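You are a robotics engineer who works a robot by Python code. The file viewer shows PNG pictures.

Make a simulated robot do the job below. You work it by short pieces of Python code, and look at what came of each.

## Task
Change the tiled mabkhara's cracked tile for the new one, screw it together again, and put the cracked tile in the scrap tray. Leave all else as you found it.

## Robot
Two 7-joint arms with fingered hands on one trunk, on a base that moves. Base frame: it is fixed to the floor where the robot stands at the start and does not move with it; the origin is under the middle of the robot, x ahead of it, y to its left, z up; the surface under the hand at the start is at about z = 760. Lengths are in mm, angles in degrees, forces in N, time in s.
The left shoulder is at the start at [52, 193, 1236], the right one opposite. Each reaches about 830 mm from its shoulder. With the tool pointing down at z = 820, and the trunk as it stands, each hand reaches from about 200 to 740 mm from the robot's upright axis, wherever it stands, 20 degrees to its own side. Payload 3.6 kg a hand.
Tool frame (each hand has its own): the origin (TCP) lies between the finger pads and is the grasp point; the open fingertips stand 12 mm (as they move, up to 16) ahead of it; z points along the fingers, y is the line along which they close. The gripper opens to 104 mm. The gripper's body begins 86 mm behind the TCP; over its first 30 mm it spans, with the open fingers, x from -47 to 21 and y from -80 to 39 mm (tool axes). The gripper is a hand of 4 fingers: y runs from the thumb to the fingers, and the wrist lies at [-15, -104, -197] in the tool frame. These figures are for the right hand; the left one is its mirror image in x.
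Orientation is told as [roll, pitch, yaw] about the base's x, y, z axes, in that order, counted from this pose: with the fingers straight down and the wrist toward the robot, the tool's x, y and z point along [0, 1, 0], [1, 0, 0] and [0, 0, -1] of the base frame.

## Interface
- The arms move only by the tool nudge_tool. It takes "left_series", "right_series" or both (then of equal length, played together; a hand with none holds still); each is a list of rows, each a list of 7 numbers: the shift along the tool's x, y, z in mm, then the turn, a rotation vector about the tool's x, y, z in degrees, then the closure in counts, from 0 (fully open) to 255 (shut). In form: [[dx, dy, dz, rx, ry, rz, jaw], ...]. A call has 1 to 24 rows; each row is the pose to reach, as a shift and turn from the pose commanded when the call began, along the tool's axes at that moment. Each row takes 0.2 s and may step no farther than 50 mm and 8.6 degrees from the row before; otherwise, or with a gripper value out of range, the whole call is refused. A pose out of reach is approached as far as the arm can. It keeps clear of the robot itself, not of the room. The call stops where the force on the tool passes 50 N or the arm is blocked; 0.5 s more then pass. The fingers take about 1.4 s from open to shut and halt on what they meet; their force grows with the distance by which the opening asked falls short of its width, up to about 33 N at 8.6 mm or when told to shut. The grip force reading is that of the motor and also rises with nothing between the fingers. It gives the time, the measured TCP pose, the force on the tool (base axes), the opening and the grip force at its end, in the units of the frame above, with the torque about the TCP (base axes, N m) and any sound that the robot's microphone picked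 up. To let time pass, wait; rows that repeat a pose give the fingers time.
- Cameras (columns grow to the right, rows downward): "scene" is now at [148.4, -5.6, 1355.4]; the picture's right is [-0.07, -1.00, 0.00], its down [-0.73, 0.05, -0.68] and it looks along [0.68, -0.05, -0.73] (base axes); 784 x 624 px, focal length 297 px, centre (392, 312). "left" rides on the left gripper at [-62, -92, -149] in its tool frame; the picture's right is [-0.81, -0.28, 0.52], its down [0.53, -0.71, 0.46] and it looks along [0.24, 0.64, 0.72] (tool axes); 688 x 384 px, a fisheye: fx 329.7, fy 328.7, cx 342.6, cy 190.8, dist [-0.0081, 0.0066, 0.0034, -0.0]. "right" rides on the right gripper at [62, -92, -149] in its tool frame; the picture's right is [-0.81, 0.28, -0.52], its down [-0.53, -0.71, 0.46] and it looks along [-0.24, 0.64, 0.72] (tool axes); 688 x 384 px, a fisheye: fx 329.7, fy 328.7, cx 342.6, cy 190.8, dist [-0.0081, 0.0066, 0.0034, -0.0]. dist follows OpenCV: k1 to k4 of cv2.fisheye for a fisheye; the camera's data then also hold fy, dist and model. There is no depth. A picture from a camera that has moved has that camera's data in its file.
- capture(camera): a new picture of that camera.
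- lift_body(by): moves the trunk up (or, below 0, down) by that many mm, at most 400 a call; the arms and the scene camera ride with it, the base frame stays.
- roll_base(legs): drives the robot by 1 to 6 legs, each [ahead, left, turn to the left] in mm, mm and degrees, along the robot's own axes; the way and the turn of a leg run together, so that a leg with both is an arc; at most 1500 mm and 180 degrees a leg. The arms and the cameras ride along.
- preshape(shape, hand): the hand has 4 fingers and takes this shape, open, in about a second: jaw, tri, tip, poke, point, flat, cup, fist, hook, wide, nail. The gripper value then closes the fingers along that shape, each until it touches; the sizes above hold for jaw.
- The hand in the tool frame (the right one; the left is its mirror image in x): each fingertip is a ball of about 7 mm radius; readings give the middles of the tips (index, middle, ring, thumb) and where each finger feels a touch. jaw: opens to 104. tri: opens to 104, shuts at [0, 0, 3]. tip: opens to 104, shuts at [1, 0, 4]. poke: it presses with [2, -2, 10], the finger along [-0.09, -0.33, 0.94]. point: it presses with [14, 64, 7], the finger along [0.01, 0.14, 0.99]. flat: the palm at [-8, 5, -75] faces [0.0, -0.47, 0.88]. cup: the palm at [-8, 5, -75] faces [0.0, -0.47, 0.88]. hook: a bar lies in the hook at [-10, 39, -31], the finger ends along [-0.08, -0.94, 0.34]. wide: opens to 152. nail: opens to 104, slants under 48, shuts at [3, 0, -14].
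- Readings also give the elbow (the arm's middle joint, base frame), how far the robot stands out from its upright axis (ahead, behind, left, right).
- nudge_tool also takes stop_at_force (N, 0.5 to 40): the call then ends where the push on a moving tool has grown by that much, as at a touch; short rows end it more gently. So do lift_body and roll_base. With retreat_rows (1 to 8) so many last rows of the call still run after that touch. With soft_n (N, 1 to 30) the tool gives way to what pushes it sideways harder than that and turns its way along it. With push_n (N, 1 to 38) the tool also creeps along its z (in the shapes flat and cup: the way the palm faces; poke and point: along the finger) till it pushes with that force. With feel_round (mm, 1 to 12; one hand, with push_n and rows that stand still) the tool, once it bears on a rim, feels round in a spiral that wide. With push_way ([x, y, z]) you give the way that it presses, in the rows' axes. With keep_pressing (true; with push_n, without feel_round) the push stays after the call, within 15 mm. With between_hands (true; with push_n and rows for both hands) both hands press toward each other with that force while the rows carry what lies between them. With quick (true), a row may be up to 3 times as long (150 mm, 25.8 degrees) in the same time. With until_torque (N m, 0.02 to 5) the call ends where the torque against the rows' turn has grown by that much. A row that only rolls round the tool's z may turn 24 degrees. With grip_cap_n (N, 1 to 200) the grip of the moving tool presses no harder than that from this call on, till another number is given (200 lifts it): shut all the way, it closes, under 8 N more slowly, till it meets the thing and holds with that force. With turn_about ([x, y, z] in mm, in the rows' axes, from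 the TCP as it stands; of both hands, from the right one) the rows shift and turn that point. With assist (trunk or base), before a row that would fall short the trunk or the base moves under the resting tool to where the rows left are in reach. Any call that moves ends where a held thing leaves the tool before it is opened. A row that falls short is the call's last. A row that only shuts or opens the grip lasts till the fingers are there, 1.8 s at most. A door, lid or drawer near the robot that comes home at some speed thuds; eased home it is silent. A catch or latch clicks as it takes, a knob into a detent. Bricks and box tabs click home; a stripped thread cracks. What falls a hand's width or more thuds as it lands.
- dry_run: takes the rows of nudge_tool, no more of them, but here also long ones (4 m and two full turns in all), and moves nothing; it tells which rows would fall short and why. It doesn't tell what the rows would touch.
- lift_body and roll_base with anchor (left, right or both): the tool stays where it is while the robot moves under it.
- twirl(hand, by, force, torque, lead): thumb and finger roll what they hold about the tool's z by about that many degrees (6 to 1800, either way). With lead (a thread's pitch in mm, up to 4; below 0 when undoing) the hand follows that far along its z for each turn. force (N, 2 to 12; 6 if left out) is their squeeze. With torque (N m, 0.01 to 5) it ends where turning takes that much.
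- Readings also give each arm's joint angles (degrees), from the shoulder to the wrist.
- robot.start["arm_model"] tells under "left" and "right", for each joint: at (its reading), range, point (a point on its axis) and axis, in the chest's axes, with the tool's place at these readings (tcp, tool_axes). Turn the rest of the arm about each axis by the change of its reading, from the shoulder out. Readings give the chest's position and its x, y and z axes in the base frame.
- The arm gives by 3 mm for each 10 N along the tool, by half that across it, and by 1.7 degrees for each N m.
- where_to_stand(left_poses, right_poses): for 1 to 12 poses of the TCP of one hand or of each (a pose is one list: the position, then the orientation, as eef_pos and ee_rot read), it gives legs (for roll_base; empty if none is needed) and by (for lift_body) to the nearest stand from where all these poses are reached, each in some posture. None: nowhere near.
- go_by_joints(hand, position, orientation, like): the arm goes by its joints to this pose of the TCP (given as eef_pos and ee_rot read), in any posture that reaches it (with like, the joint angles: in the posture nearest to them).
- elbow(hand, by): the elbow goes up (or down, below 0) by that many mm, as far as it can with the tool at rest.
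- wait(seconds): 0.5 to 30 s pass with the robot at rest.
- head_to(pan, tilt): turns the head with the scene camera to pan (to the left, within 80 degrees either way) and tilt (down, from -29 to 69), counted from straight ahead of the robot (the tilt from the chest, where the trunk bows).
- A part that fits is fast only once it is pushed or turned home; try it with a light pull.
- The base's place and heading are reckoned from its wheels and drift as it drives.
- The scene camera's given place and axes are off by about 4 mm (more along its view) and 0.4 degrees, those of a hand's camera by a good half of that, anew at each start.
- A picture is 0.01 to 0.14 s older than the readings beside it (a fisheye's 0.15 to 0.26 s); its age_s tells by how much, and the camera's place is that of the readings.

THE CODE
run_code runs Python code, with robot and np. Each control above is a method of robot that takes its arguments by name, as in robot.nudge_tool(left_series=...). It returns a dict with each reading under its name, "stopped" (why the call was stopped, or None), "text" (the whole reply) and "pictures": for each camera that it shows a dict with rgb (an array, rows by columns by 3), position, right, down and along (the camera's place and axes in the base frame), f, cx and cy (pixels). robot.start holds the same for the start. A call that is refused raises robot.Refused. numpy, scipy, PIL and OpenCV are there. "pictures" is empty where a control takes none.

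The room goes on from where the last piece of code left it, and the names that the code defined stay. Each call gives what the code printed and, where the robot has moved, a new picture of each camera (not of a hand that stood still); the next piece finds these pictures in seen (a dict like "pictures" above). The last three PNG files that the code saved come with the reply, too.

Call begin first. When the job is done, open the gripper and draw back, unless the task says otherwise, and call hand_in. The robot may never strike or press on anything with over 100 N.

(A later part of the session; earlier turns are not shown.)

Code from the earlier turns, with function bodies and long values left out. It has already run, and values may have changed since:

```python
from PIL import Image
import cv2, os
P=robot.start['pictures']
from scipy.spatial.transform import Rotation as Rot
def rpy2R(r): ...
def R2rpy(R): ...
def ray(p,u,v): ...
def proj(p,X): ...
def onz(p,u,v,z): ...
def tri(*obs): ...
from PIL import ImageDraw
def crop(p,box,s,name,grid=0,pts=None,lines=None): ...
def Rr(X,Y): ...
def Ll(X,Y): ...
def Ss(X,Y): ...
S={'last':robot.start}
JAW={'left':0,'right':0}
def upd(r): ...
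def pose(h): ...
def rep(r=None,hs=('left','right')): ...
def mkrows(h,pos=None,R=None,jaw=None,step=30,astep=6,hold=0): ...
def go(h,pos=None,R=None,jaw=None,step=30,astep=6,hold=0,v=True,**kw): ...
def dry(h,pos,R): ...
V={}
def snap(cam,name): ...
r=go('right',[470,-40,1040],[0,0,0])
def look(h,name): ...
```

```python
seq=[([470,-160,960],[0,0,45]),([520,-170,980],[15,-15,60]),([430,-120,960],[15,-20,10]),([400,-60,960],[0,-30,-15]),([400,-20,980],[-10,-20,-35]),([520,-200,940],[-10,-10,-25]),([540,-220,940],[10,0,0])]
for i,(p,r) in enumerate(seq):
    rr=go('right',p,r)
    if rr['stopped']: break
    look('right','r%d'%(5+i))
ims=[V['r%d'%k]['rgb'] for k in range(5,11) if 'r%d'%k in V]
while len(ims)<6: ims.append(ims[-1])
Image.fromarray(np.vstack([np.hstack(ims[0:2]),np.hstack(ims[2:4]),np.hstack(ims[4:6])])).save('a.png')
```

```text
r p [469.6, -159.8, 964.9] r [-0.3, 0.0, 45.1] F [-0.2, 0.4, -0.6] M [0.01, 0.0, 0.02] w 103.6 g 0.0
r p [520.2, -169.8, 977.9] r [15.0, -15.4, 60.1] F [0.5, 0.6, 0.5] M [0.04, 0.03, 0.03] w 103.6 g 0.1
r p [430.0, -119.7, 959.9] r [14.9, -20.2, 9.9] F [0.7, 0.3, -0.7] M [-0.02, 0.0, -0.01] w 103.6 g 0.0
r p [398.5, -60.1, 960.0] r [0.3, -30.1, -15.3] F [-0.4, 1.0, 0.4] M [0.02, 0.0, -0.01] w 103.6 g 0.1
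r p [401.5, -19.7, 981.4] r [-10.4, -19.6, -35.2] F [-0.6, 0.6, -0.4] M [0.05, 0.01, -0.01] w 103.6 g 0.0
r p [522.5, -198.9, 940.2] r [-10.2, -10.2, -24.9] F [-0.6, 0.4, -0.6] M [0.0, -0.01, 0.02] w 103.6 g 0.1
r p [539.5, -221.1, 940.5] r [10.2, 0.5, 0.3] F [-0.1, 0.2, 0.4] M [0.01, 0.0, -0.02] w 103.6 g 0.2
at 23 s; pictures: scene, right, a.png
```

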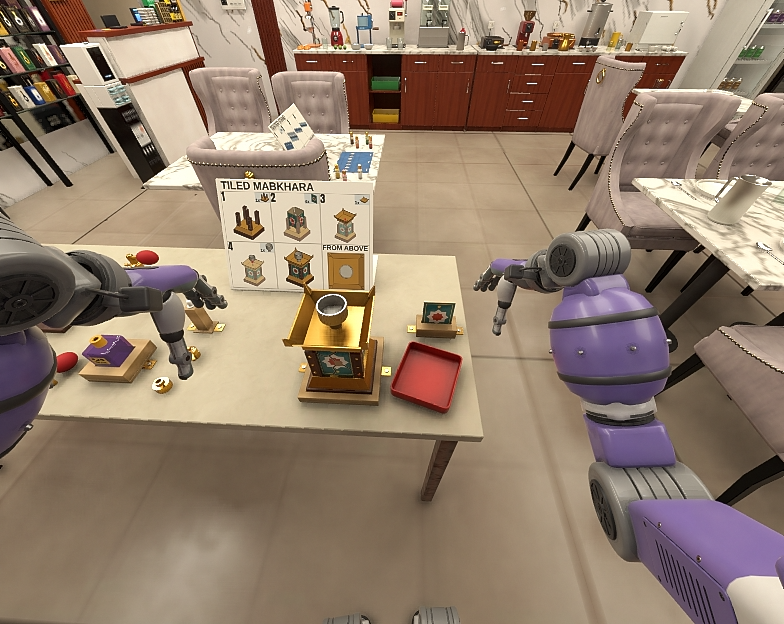

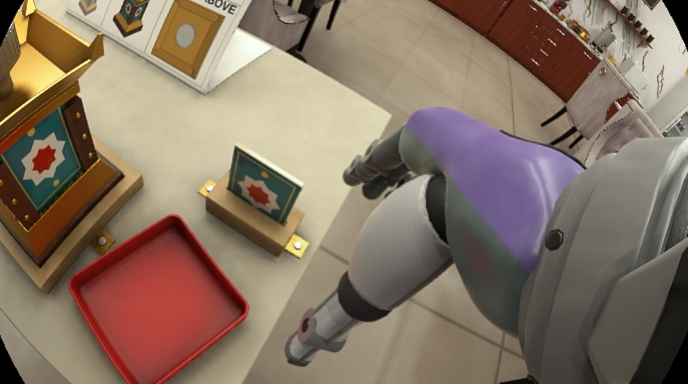

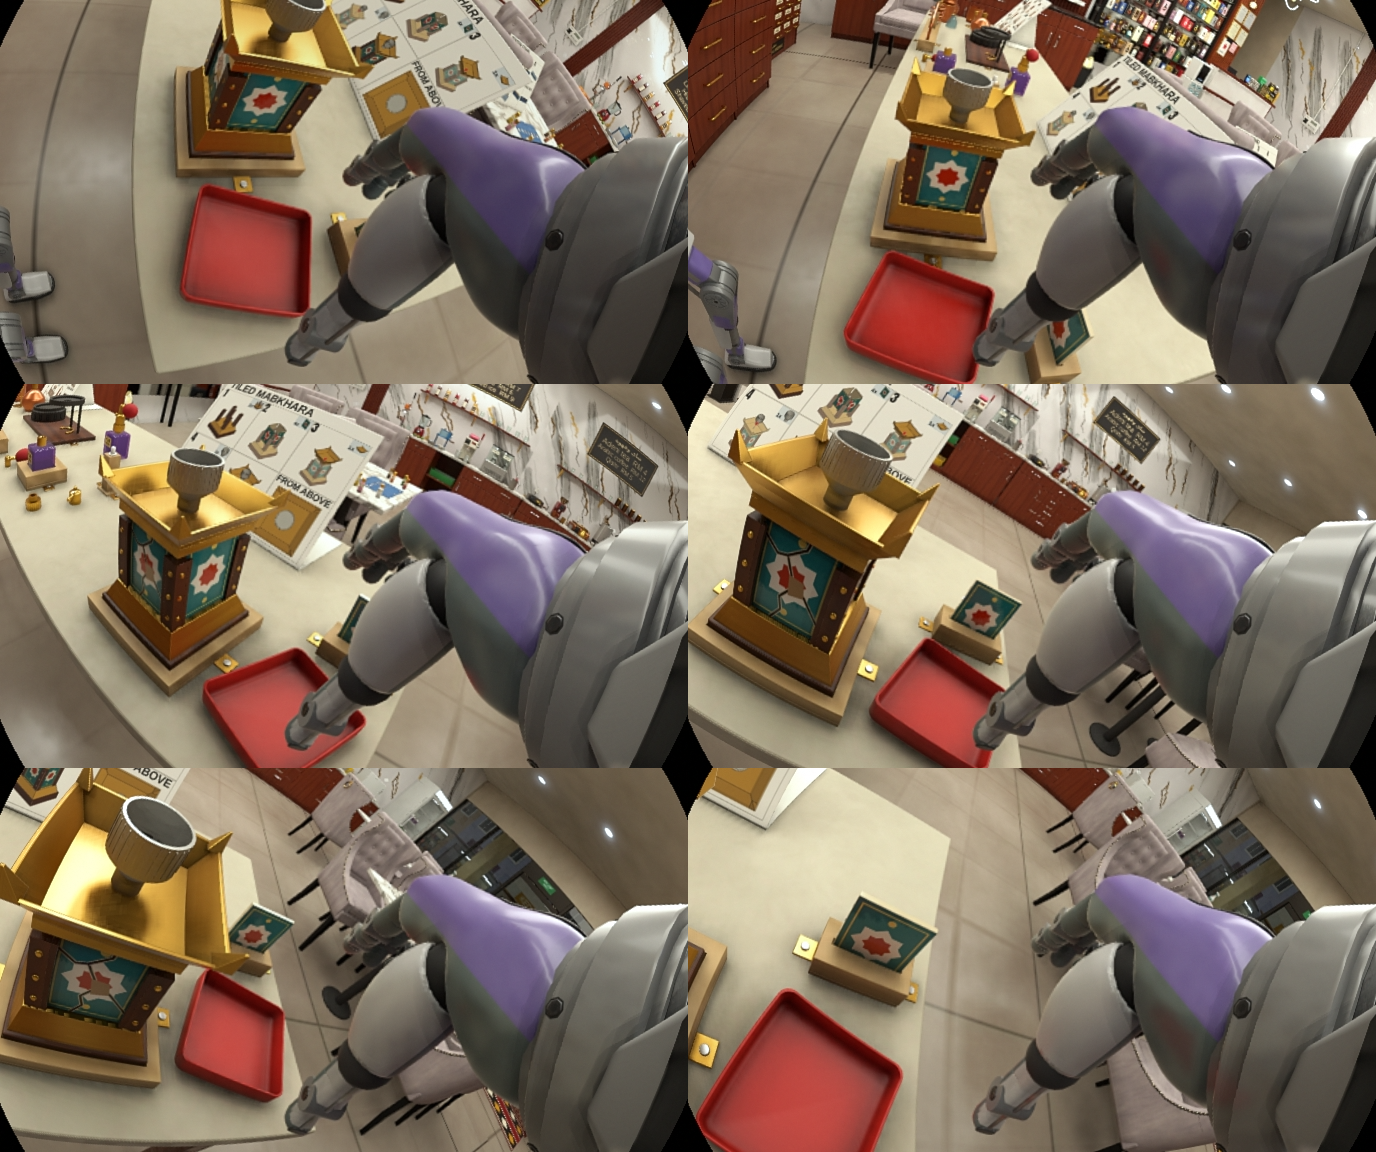

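```python
seq=[([480,260,1020],[0,0,0]),([470,320,990],[0,0,-40]),([520,330,1000],[-15,-15,-60]),([430,280,980],[-15,-20,-10]),([400,230,980],[0,-30,15]),([400,190,1000],[10,-20,35]),([580,240,1040],[0,0,0]),([560,300,1000],[-10,0,-10])]
for i,(p,r) in enumerate(seq):
    rr=go('left',p,r,hold=1)
    if rr['stopped']: break
    look('left','l%d'%(1+i))
ims=[V['l%d'%k]['rgb'] for k in range(1,9) if 'l%d'%k in V]
while len(ims)<8: ims.append(ims[-1])
Image.fromarray(np.vstack([np.hstack(ims[0:2]),np.hstack(ims[2:4]),np.hstack(ims[4:6]),np.hstack(ims[6:8])])).save('a.png')
```

```text
l p [479.3, 259.5, 1019.4] r [-0.1, 0.1, -0.1] F [-0.4, -0.2, -0.4] M [-0.02, 0.04, 0.0] w 103.7 g 0.0
l p [471.0, 320.1, 990.5] r [0.1, -0.2, -39.8] F [0.2, 0.0, -0.1] M [0.01, 0.02, 0.0] w 103.7 g 0.0
l p [519.9, 329.0, 999.5] r [-14.9, -15.0, -60.3] F [0.1, 0.9, 0.0] M [0.01, 0.02, 0.03] w 103.7 g 0.1
l p [429.0, 281.3, 980.4] r [-15.0, -19.9, -9.8] F [-1.0, -0.5, 0.0] M [0.01, -0.01, 0.01] w 103.7 g 0.1
l p [414.8, 254.5, 979.2] r [-7.1, -24.2, 2.7] F [-0.2, 0.4, -0.4] M [0.02, -0.01, -0.02] w 103.7 g 0.0
l p [414.5, 255.6, 978.5] r [-7.2, -24.1, 3.0] F [0.0, -0.3, -0.1] M [0.0, 0.01, -0.02] w 103.7 g 0.1
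l p [581.8, 238.2, 1040.0] r [-0.1, 0.1, -0.4] F [-0.3, 0.2, -0.3] M [-0.01, 0.02, 0.01] w 103.8 g 0.0
l p [557.9, 299.5, 1001.1] r [-9.7, -0.2, -9.9] F [0.0, -0.8, 0.8] M [0.0, 0.02, -0.01] w 103.8 g 0.0
at 38 s; pictures: scene, left, a.png
```

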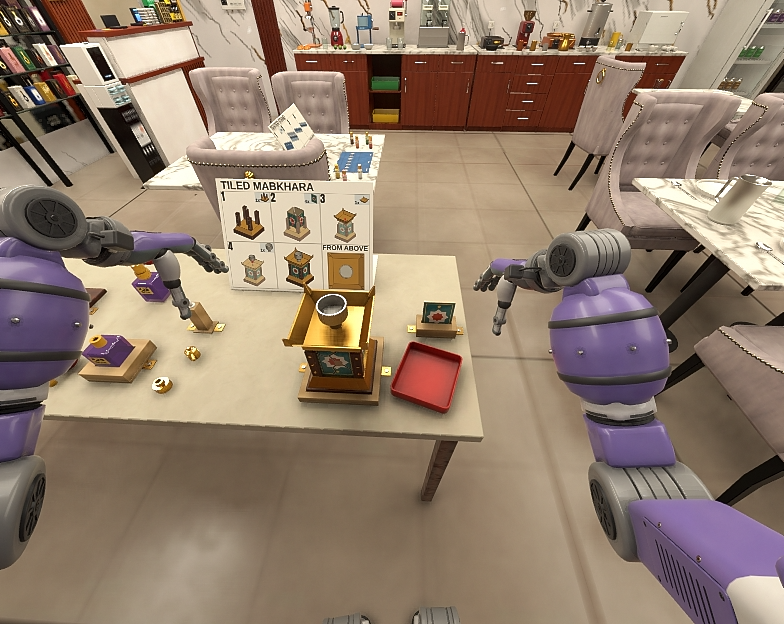

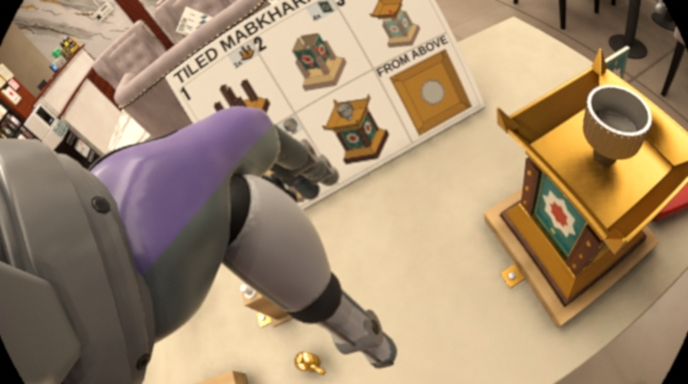

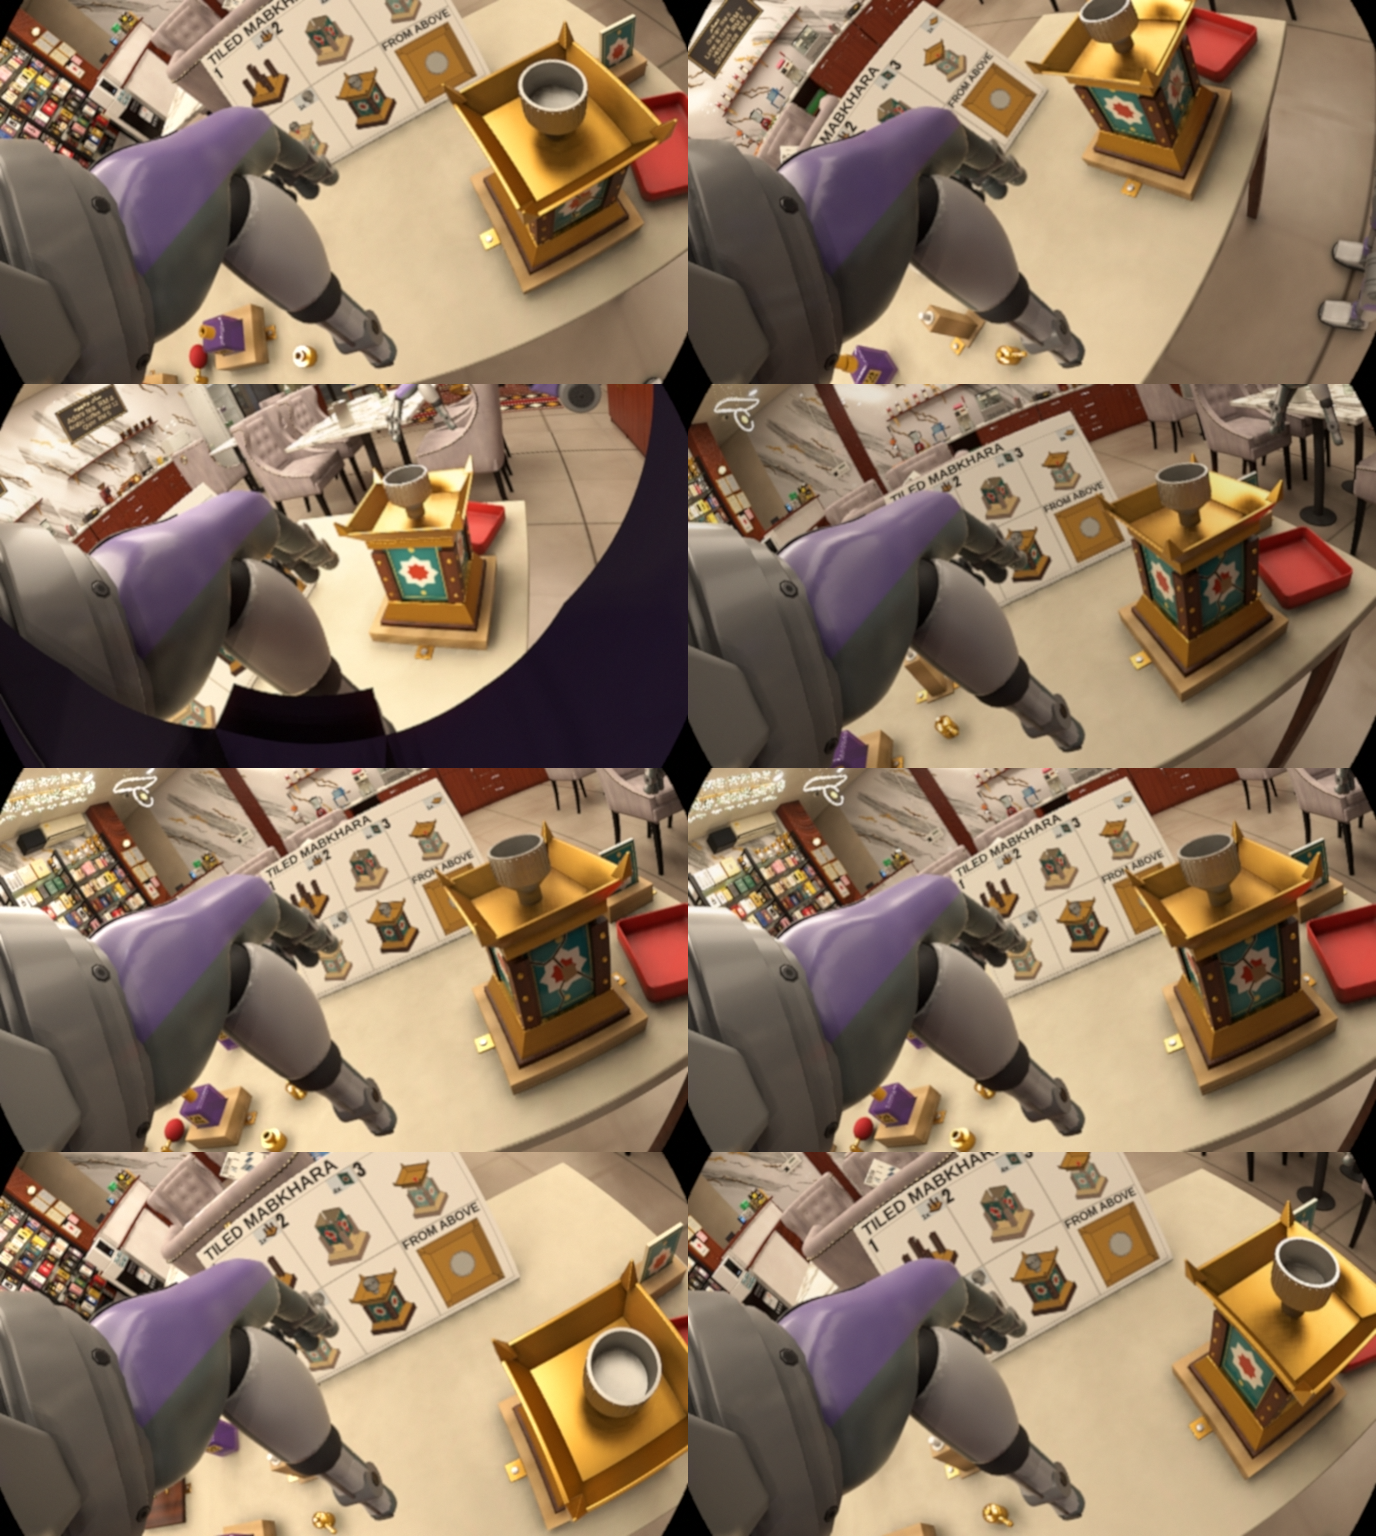

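```python
print(S['last']['text'])
from scipy.optimize import least_squares
from scipy.sparse import lil_matrix
sift=cv2.SIFT_create(nfeatures=3000,contrastThreshold=0.02)
def handmask(cam):
    m=np.full((384,688),255,np.uint8)
    poly=np.array([[275,375],[280,335],[330,275],[350,215],[335,175],[400,115],[430,98],[520,125],[590,130],[688,130],[688,384],[275,384]])
    if cam=='left': poly[:,0]=684-poly[:,0]
    cv2.fillPoly(m,[poly],0)
    yy,xx=np.mgrid[:384,:688]; m[np.hypot(xx-342,yy-190)>345]=0
    return m
def rays_cam(p,uv):
    uv=np.atleast_2d(uv)
    if p.get('model')=='fisheye':
        xd=(uv[:,0]-p['cx'])/p['f']; yd=(uv[:,1]-p['cy'])/p['fy']; td=np.hypot(xd,yd); th=td.copy(); k=p['dist']
        for i in range(15): th=td/(1+k[0]*th**2+k[1]*th**4+k[2]*th**6+k[3]*th**8)
        s=np.sin(th)/np.maximum(td,1e-9); d=np.stack([xd*s,yd*s,np.cos(th)],1)
    else:
        d=np.stack([(uv[:,0]-p['cx'])/p['f'],(uv[:,1]-p['cy'])/p['f'],np.ones(len(uv))],1); d/=np.linalg.norm(d,axis=1)[:,None]
    return d
def camR(p):
    M=np.stack([p['right'],p['down'],p['along']],1); U,_,Vt=np.linalg.svd(M); return U@Vt
FE={}
def feats(n):
    if n in FE: return FE[n]
    p=V[n]; g=cv2.cvtColor(p['rgb'],cv2.COLOR_RGB2GRAY)
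    m=handmask(p['cam']) if p['cam']!='scene' else np.full(g.shape,255,np.uint8)
    g2=cv2.resize(g,None,fx=2,fy=2,interpolation=cv2.INTER_CUBIC); m2=cv2.resize(m,None,fx=2,fy=2,interpolation=cv2.INTER_NEAREST)
    k,d=sift.detectAndCompute(g2,m2)
    uv=(np.array([x.pt for x in k])-0.25+0.5)/2-0.5
    d=np.sqrt(d/d.sum(1)[:,None]).astype(np.float32)
    FE[n]=(uv,d,rays_cam(p,uv)); return FE[n]
names=[n for n in V if n not in('l3','l6')]
bf=cv2.BFMatcher()
M=[]
for i,a in enumerate(names):
    for b in names[i+1:]:
        ua,da,ra=feats(a); ub,db,rb=feats(b)
        mm=[m for m,n in bf.knnMatch(da,db,k=2) if m.distance<0.75*n.distance]
        if not mm: continue
        ia=np.array([m.queryIdx for m in mm]); ib=np.array([m.trainIdx for m in mm])
        wa=ra[ia]@camR(V[a]).T; wb=rb[ib]@camR(V[b]).T; t=V[b]['position']-V[a]['position']
        na=np.cross(t,wa); nb=np.cross(t,wb)
        e=np.einsum('ij,ij->i',na,wb)/np.sqrt((na**2).sum(1)+(nb**2).sum(1))*330
        ok=np.abs(e)<5
        if ok.sum()>=6: M.append((a,b,ia[ok],ib[ok],e[ok]))
print(len(M),sum(len(m[2]) for m in M))
print([(a,b,len(i),round(float(np.median(np.abs(e))),2)) for a,b,i,j,e in M])
```

```text
clock: 38.4
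left_eef_pos: [557.8, 299.7, 1001.1]
left_ee_rot: [-9.7, -0.1, -9.9]
left_wrist_force: [-0.7, -0.3, 0.4]
left_mean force: [-0.18, 0.14, 0.16]
left_moment: [-0.02, -0.03, 0.01]
left_gripper_width: 103.8
left_finger_force: 0.0
left_shape: jaw
left_fingertips: [[-5.4, 57.4, 2.5], [10.8, 58.8, 4.2], [27.9, 59.8, 0.3], [0.1, -59.6, 1.8]]
left_joint angles: [55.1, 35.9, -2.8, 95.0, 49.3, -89.0, 2.9]
left_elbow: [215.8, 370.1, 1040.0]
right_eef_pos: [539.4, -221.1, 940.5]
right_ee_rot: [10.2, 0.3, 0.0]
right_wrist_force: [-0.2, 0.3, -0.1]
right_mean force: [0.14, -0.05, -0.08]
right_moment: [-0.02, 0.0, 0.03]
right_gripper_width: 103.6
right_finger_force: 0.1
right_shape: jaw
right_fingertips: [[5.8, 57.8, 3.0], [-11.2, 60.0, 4.4], [-28.0, 59.1, -0.2], [-0.2, -58.6, 1.9]]
right_joint angles: [44.3, 18.4, -0.8, 106.5, 25.7, -90.5, 12.1]
right_elbow: [198.9, -291.7, 977.7]
trunk travel left (down, up): [-464.0, 73.0]
robot x, y, heading: [0.5, 4.1, -0.2]
stands out: [638.0, 260.0, 452.0, 355.0]
chest position: [32.7, 0.4, 1243.5]
chest axes: [[0.9311, 0.0, -0.3648], [0.0, 1.0, 0.0], [0.3648, 0.0, 0.9311]]
head pan, tilt: [-3.9, 47.2]
169 17573
[('r1', 'r0', 576, 0.22), ('r1', 'l0', 64, 2.13), ('r1', 's0', 50, 0.48), ('r1', 'r2', 667, 0.62), ('r1', 'r3', 292, 0.22), ('r1', 'r4', 97, 0.28), ('r1', 'r5', 134, 0.62), ('r1', 'r7', 206, 0.13), ('r1', 'r8', 201, 1.0), ('r1', 'r9', 50, 1.15), ('r1', 'r10', 39, 0.57), ('r1', 'r11', 182, 0.37), ('r1', 'l1', 72, 2.22), ('r1', 'l2', 49, 2.0), ('r1', 'l4', 51, 1.6), ('r1', 'l5', 61, 1.37), ('r1', 'l7', 113, 1.79), ('r1', 'l8', 97, 2.22), ('r0', 'l0', 36, 1.94), ('r0', 's0', 65, 0.68), ('r0', 'r2', 505, 0.18), ('r0', 'r3', 317, 0.13), ('r0', 'r4', 120, 0.28), ('r0', 'r5', 61, 0.65), ('r0', 'r7', 173, 0.17), ('r0', 'r8', 146, 0.75), ('r0', 'r9',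 70, 1.17), ('r0', 'r10', 55, 0.2), ('r0', 'r11', 193, 0.41), ('r0', 'l1', 46, 2.35), ('r0', 'l2', 31, 1.92), ('r0', 'l4', 25, 1.63), ('r0', 'l5', 33, 1.55), ('r0', 'l7', 68, 1.49), ('r0', 'l8', 57, 1.91), ('l0', 's0', 31, 2.36), ('l0', 'r2', 49, 1.1), ('l0', 'r5', 93, 2.15), ('l0', 'r6', 65, 0.55), ('l0', 'r7', 85, 1.25), ('l0', 'r8', 49, 1.06), ('l0', 'r9', 33, 1.09), ('l0', 'l1', 541, 0.25), ('l0', 'l2', 81, 0.4), ('l0', 'l4', 174, 0.54), ('l0', 'l5', 264, 0.38), ('l0', 'l7', 382, 0.16), ('l0', 'l8', 279, 0.16), ('s0', 'r2', 65, 1.46), ('s0', 'r3', 9, 0.61), ('s0', 'r4', 23, 0.27), ('s0', 'r5', 48, 0.17), ('s0', 'r6', 16, 0.62), ('s0', 'r7', 48, 0.3), ('s0', 'r8', 41, 0.82), ('s0', 'r9', 21, 1.77), ('s0', 'r10', 11, 1.6), ('s0', 'r11', 23, 1.36), ('s0', 'l1', 35, 2.42), ('s0', 'l2', 36, 2.25), ('s0', 'l4', 28, 1.96), ('s0', 'l5', 27, 1.82), ('s0', 'l7', 58, 2.46), ('s0', 'l8', 41, 2.46), ('r2', 'r3', 299, 0.14), ('r2', 'r4', 101, 0.32), ('r2', 'r5', 118, 1.17), ('r2', 'r6', 7, 0.66), ('r2', 'r7', 179, 0.27), ('r2', 'r8', 207, 0.32), ('r2', 'r9', 65, 0.21), ('r2', 'r10', 30, 0.3), ('r2', 'r11', 184, 0.33), ('r2', 'l1', 73, 1.1), ('r2', 'l2', 34, 0.93), ('r2', 'l4', 52, 0.59), ('r2', 'l5', 63, 0.4), ('r2', 'l7', 124, 1.22), ('r2', 'l8', 86, 1.23), ('r3', 'r4', 85, 0.3), ('r3', 'r5', 12, 1.14), ('r3', 'r7', 94, 0.5), ('r3', 'r8', 113, 0.42), ('r3', 'r9', 28, 0.55), ('r3', 'r10', 66, 0.56), ('r3', 'r11', 321, 0.48), ('r3', 'l5', 8, 1.1), ('r4', 'r5', 85, 0.36), ('r4', 'r6', 7, 1.25), ('r4', 'r7', 249, 0.63), ('r4', 'r8', 119, 0.27), ('r4', 'r9', 39, 1.07), ('r4', 'r10', 13, 2.59), ('r4', 'r11', 72, 0.27), ('r4', 'l1', 12, 2.74), ('r4', 'l2', 34, 0.45), ('r4', 'l4', 18, 0.57), ('r4', 'l5', 9, 1.66), ('r4', 'l7', 16, 2.07), ('r4', 'l8', 14, 2.28), ('r5', 'r6', 127, 0.44), ('r5',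 'r7', 251, 0.9), ('r5', 'r8', 88, 0.57), ('r5', 'r9', 11, 1.49), ('r5', 'r11', 48, 0.31), ('r5', 'l1', 101, 2.36), ('r5', 'l2', 81, 1.8), ('r5', 'l4', 114, 1.26), ('r5', 'l5', 129, 1.34), ('r5', 'l7', 125, 2.24), ('r5', 'l8', 117, 2.38), ('r6', 'r7', 61, 0.19), ('r6', 'r8', 11, 0.49), ('r6', 'r11', 35, 1.39), ('r6', 'l1', 80, 0.25), ('r6', 'l2', 9, 0.56), ('r6', 'l4', 48, 0.34), ('r6', 'l5', 54, 0.35), ('r6', 'l7', 80, 0.38), ('r6', 'l8', 36, 0.63), ('r7', 'r8', 252, 0.46), ('r7', 'r9', 16, 0.33), ('r7', 'r11', 34, 0.79), ('r7', 'l1', 87, 1.53), ('r7', 'l2', 134, 0.61), ('r7', 'l4', 135, 0.5), ('r7', 'l5', 124, 0.63), ('r7', 'l7', 121, 1.15), ('r7', 'l8', 112, 1.25), ('r8', 'r9', 41, 0.35), ('r8', 'r10', 25, 0.6), ('r8', 'r11', 54, 0.23), ('r8', 'l1', 30, 1.37), ('r8', 'l2', 80, 0.62), ('r8', 'l4', 61, 0.76), ('r8', 'l5', 53, 1.09), ('r8', 'l7', 63, 0.74), ('r8', 'l8', 41, 1.25), ('r9', 'r10', 154, 0.41), ('r9', 'r11', 62, 0.6), ('r9', 'l1', 19, 3.07), ('r9', 'l2', 11, 1.23), ('r9', 'l4', 38, 0.91), ('r9', 'l5', 37, 1.2), ('r9', 'l7', 8, 0.57), ('r9', 'l8', 10, 1.17), ('r10', 'r11', 69, 0.48), ('r10', 'l4', 15, 0.76), ('r10', 'l5', 11, 0.58), ('r11', 'l1', 8, 1.86), ('r11', 'l4', 11, 1.6), ('r11', 'l5', 12, 1.32), ('r11', 'l7', 13, 1.22), ('r11', 'l8', 12, 1.4), ('l1', 'l2', 52, 0.45), ('l1', 'l4', 142, 0.19), ('l1', 'l5', 231, 0.35), ('l1', 'l7', 435, 0.49), ('l1', 'l8', 317, 0.45), ('l2', 'l4', 239, 0.41), ('l2', 'l5', 161, 0.25), ('l2', 'l7', 90, 0.55), ('l2', 'l8', 103, 0.5), ('l4', 'l5', 406, 0.16), ('l4', 'l7', 162, 0.51), ('l4', 'l8', 153, 0.24), ('l5', 'l7', 238, 0.48), ('l5', 'l8', 222, 0.18), ('l7', 'l8', 369, 0.11)]
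at 38 s; pictures: none, as the robot has not moved
```

```python
cams=['right','left','scene']
idx={n:i for i,n in enumerate(names)}
A=np.concatenate([[idx[m[0]]]*len(m[2]) for m in M]); B=np.concatenate([[idx[m[1]]]*len(m[2]) for m in M])
RA=np.concatenate([FE[m[0]][2][m[2]] for m in M]); RB=np.concatenate([FE[m[1]][2][m[3]] for m in M])
C0=np.array([V[n]['position'] for n in names]); Rn=np.array([camR(V[n]) for n in names]); ci=np.array([cams.index(V[n]['cam']) for n in names])
def poses(x):
    m=x[:18].reshape(3,6); e=x[18:].reshape(-1,6)
    R=Rn@Rot.from_rotvec(m[ci,3:]+e[:,3:],degrees=True).as_matrix()
    C=C0+np.einsum('nij,nj->ni',Rn,m[ci,:3]+e[:,:3]); return C,R
def epi(x):
    C,R=poses(x)
    wa=np.einsum('nij,nj->ni',R[A],RA); wb=np.einsum('nij,nj->ni',R[B],RB); t=C[B]-C[A]
    na=np.cross(t,wa); nb=np.cross(t,wb)
    return np.einsum('ij,ij->i',na,wb)/np.sqrt((na**2).sum(1)+(nb**2).sum(1))*330
def res(x,sp=0.3,sr=0.08):
    e=epi(x)/0.3; e=np.sign(e)*np.sqrt(np.log1p(e**2))*0.6
    m=x[:18].reshape(3,6)/np.array([3,3,3,.35,.35,.35]); v=x[18:].reshape(-1,6)/np.array([sp]*3+[sr]*3)
    return np.r_[e,m.ravel(),v.ravel()]
x=np.zeros(18+6*len(names))
f0=least_squares(lambda y:np.r_[epi(np.r_[y,x[18:]]),y/np.tile([3,3,3,.35,.35,.35],3)],x[:18],loss='cauchy',f_scale=0.5)
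x[:18]=f0.x; print(f0.x.reshape(3,6).round(2),np.median(np.abs(epi(x))))
f1=least_squares(res,x,max_nfev=30); x=f1.x
print(x[:18].reshape(3,6).round(2),np.median(np.abs(epi(x))))
print(np.sqrt(np.diag(np.linalg.inv(f1.jac.T@f1.jac)))[:18].reshape(3,6).round(2))
for n,e in zip(names,x[18:].reshape(-1,6)): print(n,e.round(2))
```

```text
[[-0.61  2.61 -1.17  0.04  0.35  0.04]
 [ 6.05  1.02  1.59  0.02 -0.26  0.15]
 [ 1.03  4.87  0.12  0.6  -0.01 -0.03]] 0.27460513070715253
[[ 1.02  2.17 -1.92  0.01  0.12 -0.08]
 [ 3.05  1.02  1.5  -0.07  0.01  0.2 ]
 [ 1.74  0.39 -0.46  0.26 -0.08 -0.12]] 0.12340395201926051
[[0.38 0.41 0.41 0.05 0.05 0.04]
 [0.5  0.42 0.48 0.06 0.05 0.04]
 [0.8  0.77 0.96 0.09 0.1  0.09]]
r1 [ 0.12 -0.48  0.09  0.14 -0.02 -0.07]
r0 [-0.39 -0.07 -0.47  0.11 -0.05  0.08]
l0 [-0.15 -0.12 -0.17 -0.02  0.06 -0.02]
s0 [ 0.02  0.   -0.    0.01 -0.   -0.01]
r2 [-0.28  0.58  0.46 -0.03  0.03 -0.01]
r3 [-0.09 -0.31 -0.27  0.1  -0.    0.03]
r4 [ 0.75 -0.05  0.1  -0.05 -0.03 -0.01]
r5 [-0.06  0.25 -0.19 -0.03  0.05 -0.03]
r6 [-0.58  0.53  0.18 -0.07 -0.05 -0.08]
r7 [ 0.08 -0.12  0.16 -0.09  0.02  0.08]
r8 [-0.    0.02 -0.1   0.01  0.1   0.05]
r9 [ 0.4   0.09  0.12 -0.07  0.14 -0.08]
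r10 [ 0.   -0.23 -0.11 -0.03 -0.08  0.04]
r11 [ 0.05 -0.19  0.01  0.02 -0.1  -0.  ]
l1 [ 0.07  0.36  0.23 -0.08 -0.08  0.03]
l2 [ 0.32  0.23  0.09  0.03 -0.07  0.04]
l4 [-0.28  0.11 -0.1   0.03 -0.01 -0.08]
l5 [ 0.01 -0.23 -0.02  0.04 -0.06  0.02]
l7 [ 0.38 -0.11  0.    0.04  0.07  0.02]
l8 [-0.32 -0.23 -0.02 -0.04  0.08  0.  ]
at 38 s; pictures: none, as the robot has not moved
```

```python
MOUNT={c:x[:18].reshape(3,6)[i].copy() for i,c in enumerate(cams)}
def fix(p,e=None):
    if 'raw' not in p: p['raw']=(np.array(p['position']),camR(p))
    C,R=p['raw']; m=MOUNT[p['cam']]+(0 if e is None else e)
    p['position']=C+R@m[:3]; Rr_=R@Rot.from_rotvec(m[3:],degrees=True).as_matrix()
    p['right'],p['down'],p['along']=Rr_[:,0],Rr_[:,1],Rr_[:,2]; return p
for n in V: fix(V[n],x[18:].reshape(-1,6)[idx[n]] if n in idx else None)
def snap(cam,name):
    r=robot.capture(camera=cam); p=dict(r['pictures'][cam])
    if cam!='scene': p['tcp']=pose(cam)
    p['cam']=cam; V[name]=fix(p); return p
STD=('clock','left_','right_','trunk travel','robot x','stands out','chest ','head pan')
def rep(r=None,hs=('left','right')):
    r=r or S['last']
    if isinstance(hs,str): hs=(hs,)
    for h in hs:
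        print(h[0],'p',r[h+'_eef_pos'],'r',r[h+'_ee_rot'],'F',r.get(h+'_mean force',r[h+'_wrist_force']),'M',r[h+'_moment'],'w',r[h+'_gripper_width'],'g',r[h+'_finger_force'])
    for l in r['text'].split('\n'):
        if not l.startswith(STD) or 'touch' in l: print('   >>',l)
def circ(c,r,n=40):
    t=np.linspace(0,2*np.pi,n); return np.c_[c[0]+r*np.cos(t),c[1]+r*np.sin(t),np.full(n,c[2])]
def mosaic(items,name,S_=520,cols=3,half=None,**kw):
    # items: (view name, centre xyz, half size mm)
    tiles=[]
    for n,c,hs in items:
        p=V[n]; q=proj(p,c); d=np.linalg.norm(np.array(c)-p['position']); hp=int(max(12,hs/d*p['f']))
        box=(int(q[0])-hp,int(q[1])-hp,int(q[0])+hp,int(q[1])+hp)
        crop(p,box,S_/(2*hp),'/tmp/t.png',grid=10 if hp<60 else 20,**kw); im=Image.open('/tmp/t.png').convert('RGB').resize((S_,S_))
        ImageDraw.Draw(im).text((S_-150,S_-14),'%s %d,%d x%.2f'%(n,box[0],box[1],S_/(2*hp)),fill=(255,255,0)); tiles.append(np.array(im))
    while len(tiles)%cols: tiles.append(np.zeros_like(tiles[0]))
    Image.fromarray(np.vstack([np.hstack(tiles[i:i+cols]) for i in range(0,len(tiles),cols)])).save(name)
c=[529,78,974]
mosaic([(n,[529,78,955],50) for n in ['r0','r2','r7','r8','r9','r6','l0','l7','l4']],'a.png',S_=460,lines=[circ(c,26)])
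```

```text
at 38 s; pictures: t.png, a.png
```

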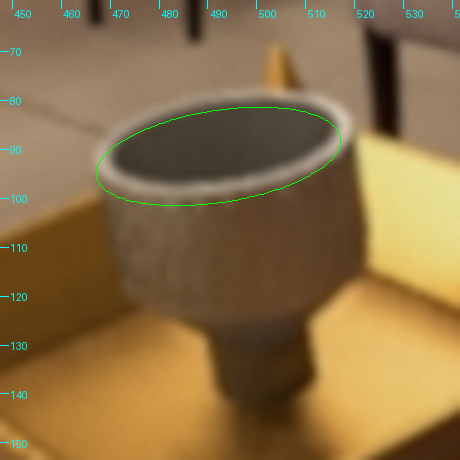

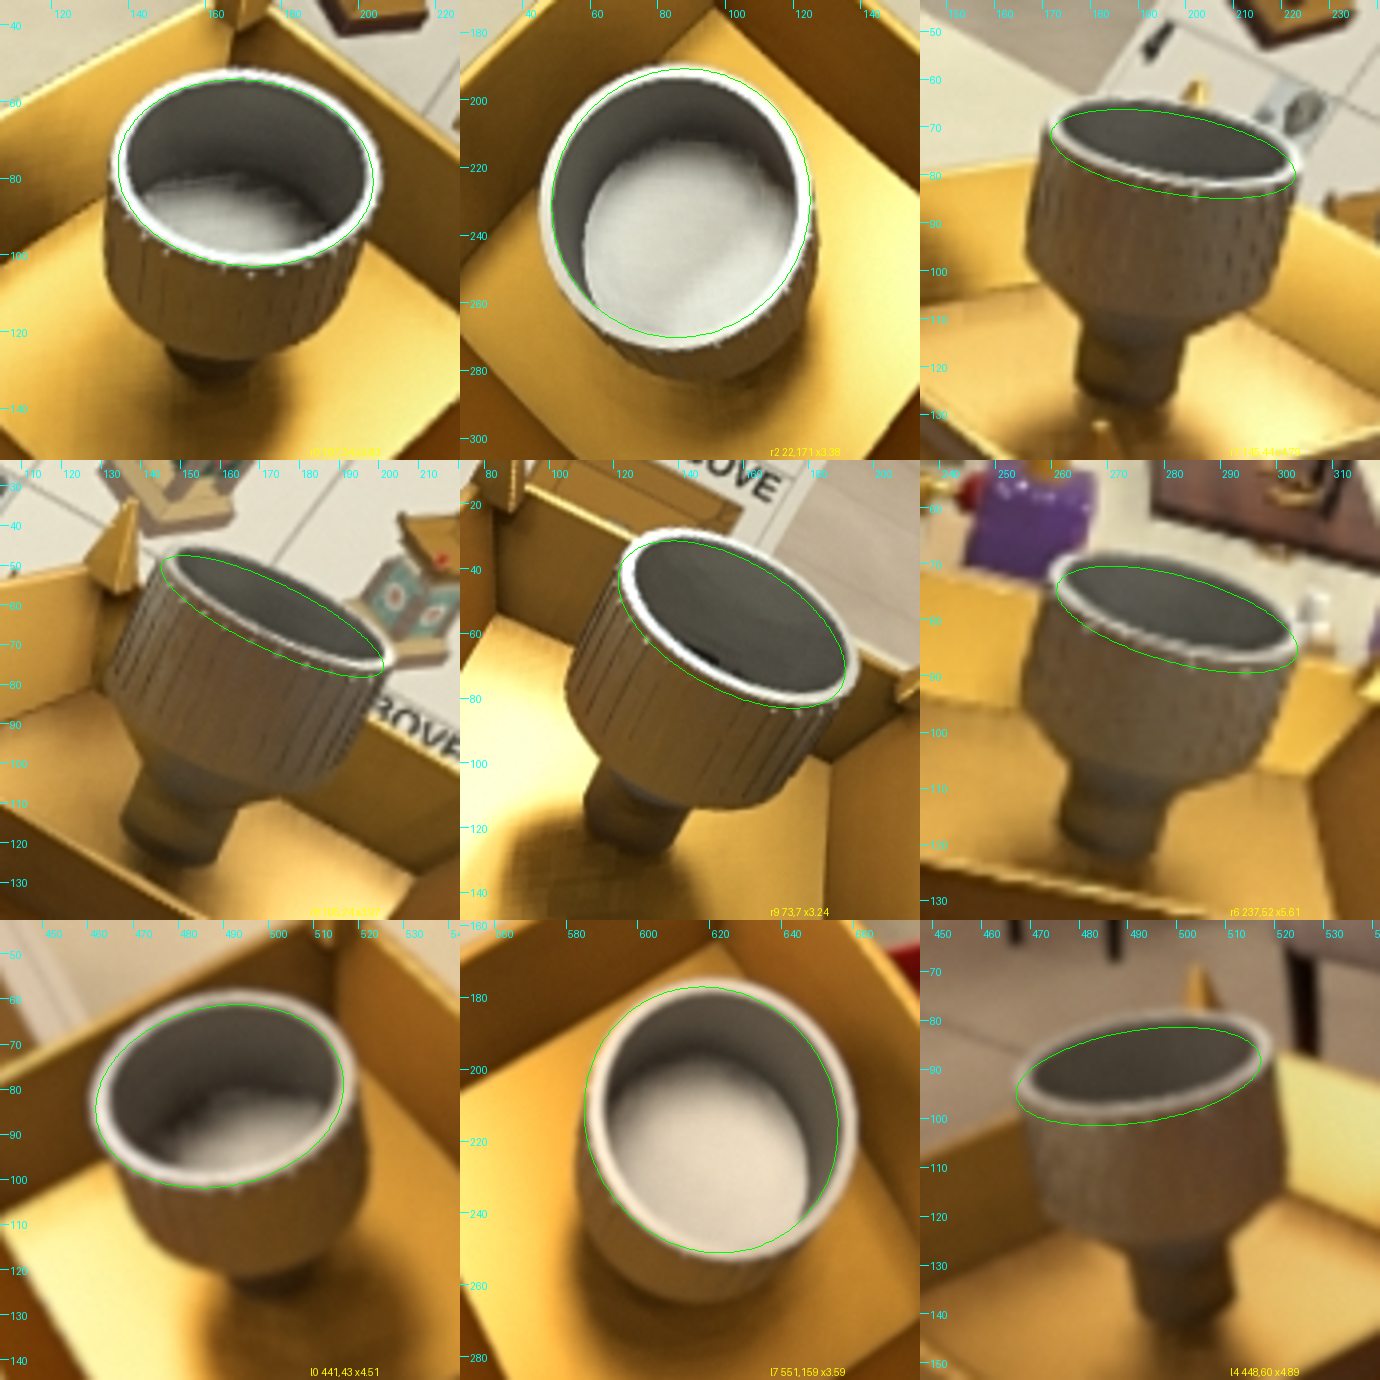

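```python
from scipy.ndimage import map_coordinates, gaussian_filter
from scipy.optimize import minimize
def cropim(p,box,s,grid=0,pts=None,lines=None):
    im=Image.fromarray(p['rgb']).crop(box)
    im=im.resize((int(round(im.width*s)),int(round(im.height*s))),Image.BICUBIC)
    d=ImageDraw.Draw(im)
    if grid:
        for x in range((box[0]//grid+1)*grid,box[2],grid):
            X=(x+0.5-box[0])*s; d.line([(X,0),(X,8)],fill=(0,255,255)); d.text((X+2,8),str(x),fill=(0,255,255))
        for y in range((box[1]//grid+1)*grid,box[3],grid):
            Y=(y+0.5-box[1])*s; d.line([(0,Y),(8,Y)],fill=(0,255,255)); d.text((10,Y-5),str(y),fill=(0,255,255))
    if pts is not None:
        for q in np.atleast_2d(proj(p,pts)):
            X=(q[0]+.5-box[0])*s;Y=(q[1]+.5-box[1])*s
            d.ellipse([X-2,Y-2,X+2,Y+2],outline=(255,0,255))
    if lines is not None:
        for L in lines:
            L=np.array(L,float); LL=np.concatenate([np.linspace(L[i],L[i+1],8) for i in range(len(L)-1)])
            q=proj(p,LL); d.line([((a+.5-box[0])*s,(b+.5-box[1])*s) for a,b in q],fill=(0,255,0))
    return im
def crop(p,box,s,name,grid=0,pts=None,lines=None): cropim(p,box,s,grid,pts,lines).save(name)
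MOS={}
def mosaic(items,name,S_=520,cols=3,**kw):
    tiles=[]; info=[]
    for n,c,hs in items:
        p=V[n]; q=proj(p,c); d=np.linalg.norm(np.array(c)-p['position']); hp=int(max(12,hs/d*p['f']))
        box=(int(q[0])-hp,int(q[1])-hp,int(q[0])+hp,int(q[1])+hp)
        im=cropim(p,box,S_/(2*hp),grid=0,**kw).resize((S_,S_))
        ImageDraw.Draw(im).text((4,S_-14),n,fill=(0,255,255)); tiles.append(np.array(im)); info.append((n,box,S_/(2*hp)))
    while len(tiles)%cols: tiles.append(np.zeros_like(tiles[0]))
    MOS[name]=(info,S_,cols)
    Image.fromarray(np.vstack([np.hstack(tiles[i:i+cols]) for i in range(0,len(tiles),cols)])).save(name)
def mp(name,X,Y):
    info,S_,cols=MOS[name]; n,box,s=info[int(Y//S_)*cols+int(X//S_)]
    return (V[n],box[0]+(X%S_)/s-.5,box[1]+(Y%S_)/s-.5)
def mtri(name,*pts): return tri(*[mp(name,*q) for q in pts])
def samp(n,X,ch=2,sig=0.7):
    key=('g',ch,sig)
    if key not in V[n]: V[n][key]=gaussian_filter(V[n]['rgb'][:,:,ch].astype(float),sig)
    q=proj(V[n],X); return map_coordinates(V[n][key],[q[:,1],q[:,0]],order=1,mode='nearest')
for vs in (['r0','r1','r2','r7','r9','r6'],['l0','l1','l7','l4','l8'],['r0','r1','r2','r7','r9','r6','l0','l1','l7','l4','l8']):
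    f=minimize(lambda y:-sum(samp(n,circ(y[:3],y[3],120)).mean() for n in vs),[528,78,976.5,26],method='Nelder-Mead',options=dict(initial_simplex=np.array([528,78,976.5,26])+np.r_[np.zeros((1,4)),np.eye(4)*0.7]))
    print(f.x.round(2))
CUP=f.x[:3].copy()
def sq(c,half,z,yaw):
    a=np.radians(yaw); Rz=np.array([[np.cos(a),-np.sin(a)],[np.sin(a),np.cos(a)]])
    q=np.array([[1,1],[1,-1],[-1,-1],[-1,1],[1,1]])*half@Rz.T+np.array(c[:2]); return np.c_[q,np.full(5,z)]
mosaic([(n,[529,78,880],130) for n in ['r7','r8','r4','r6']],'a.png',S_=760,cols=2)
mosaic([(n,[529,78,900],125) for n in ['r0','r2','r9','r5']],'b.png',S_=760,cols=2)
```

```text
[527.36  77.32 977.46  25.57]
[526.97  77.49 977.52  25.52]
[527.23  77.36 977.47  25.55]
at 38 s; pictures: a.png, b.png
```

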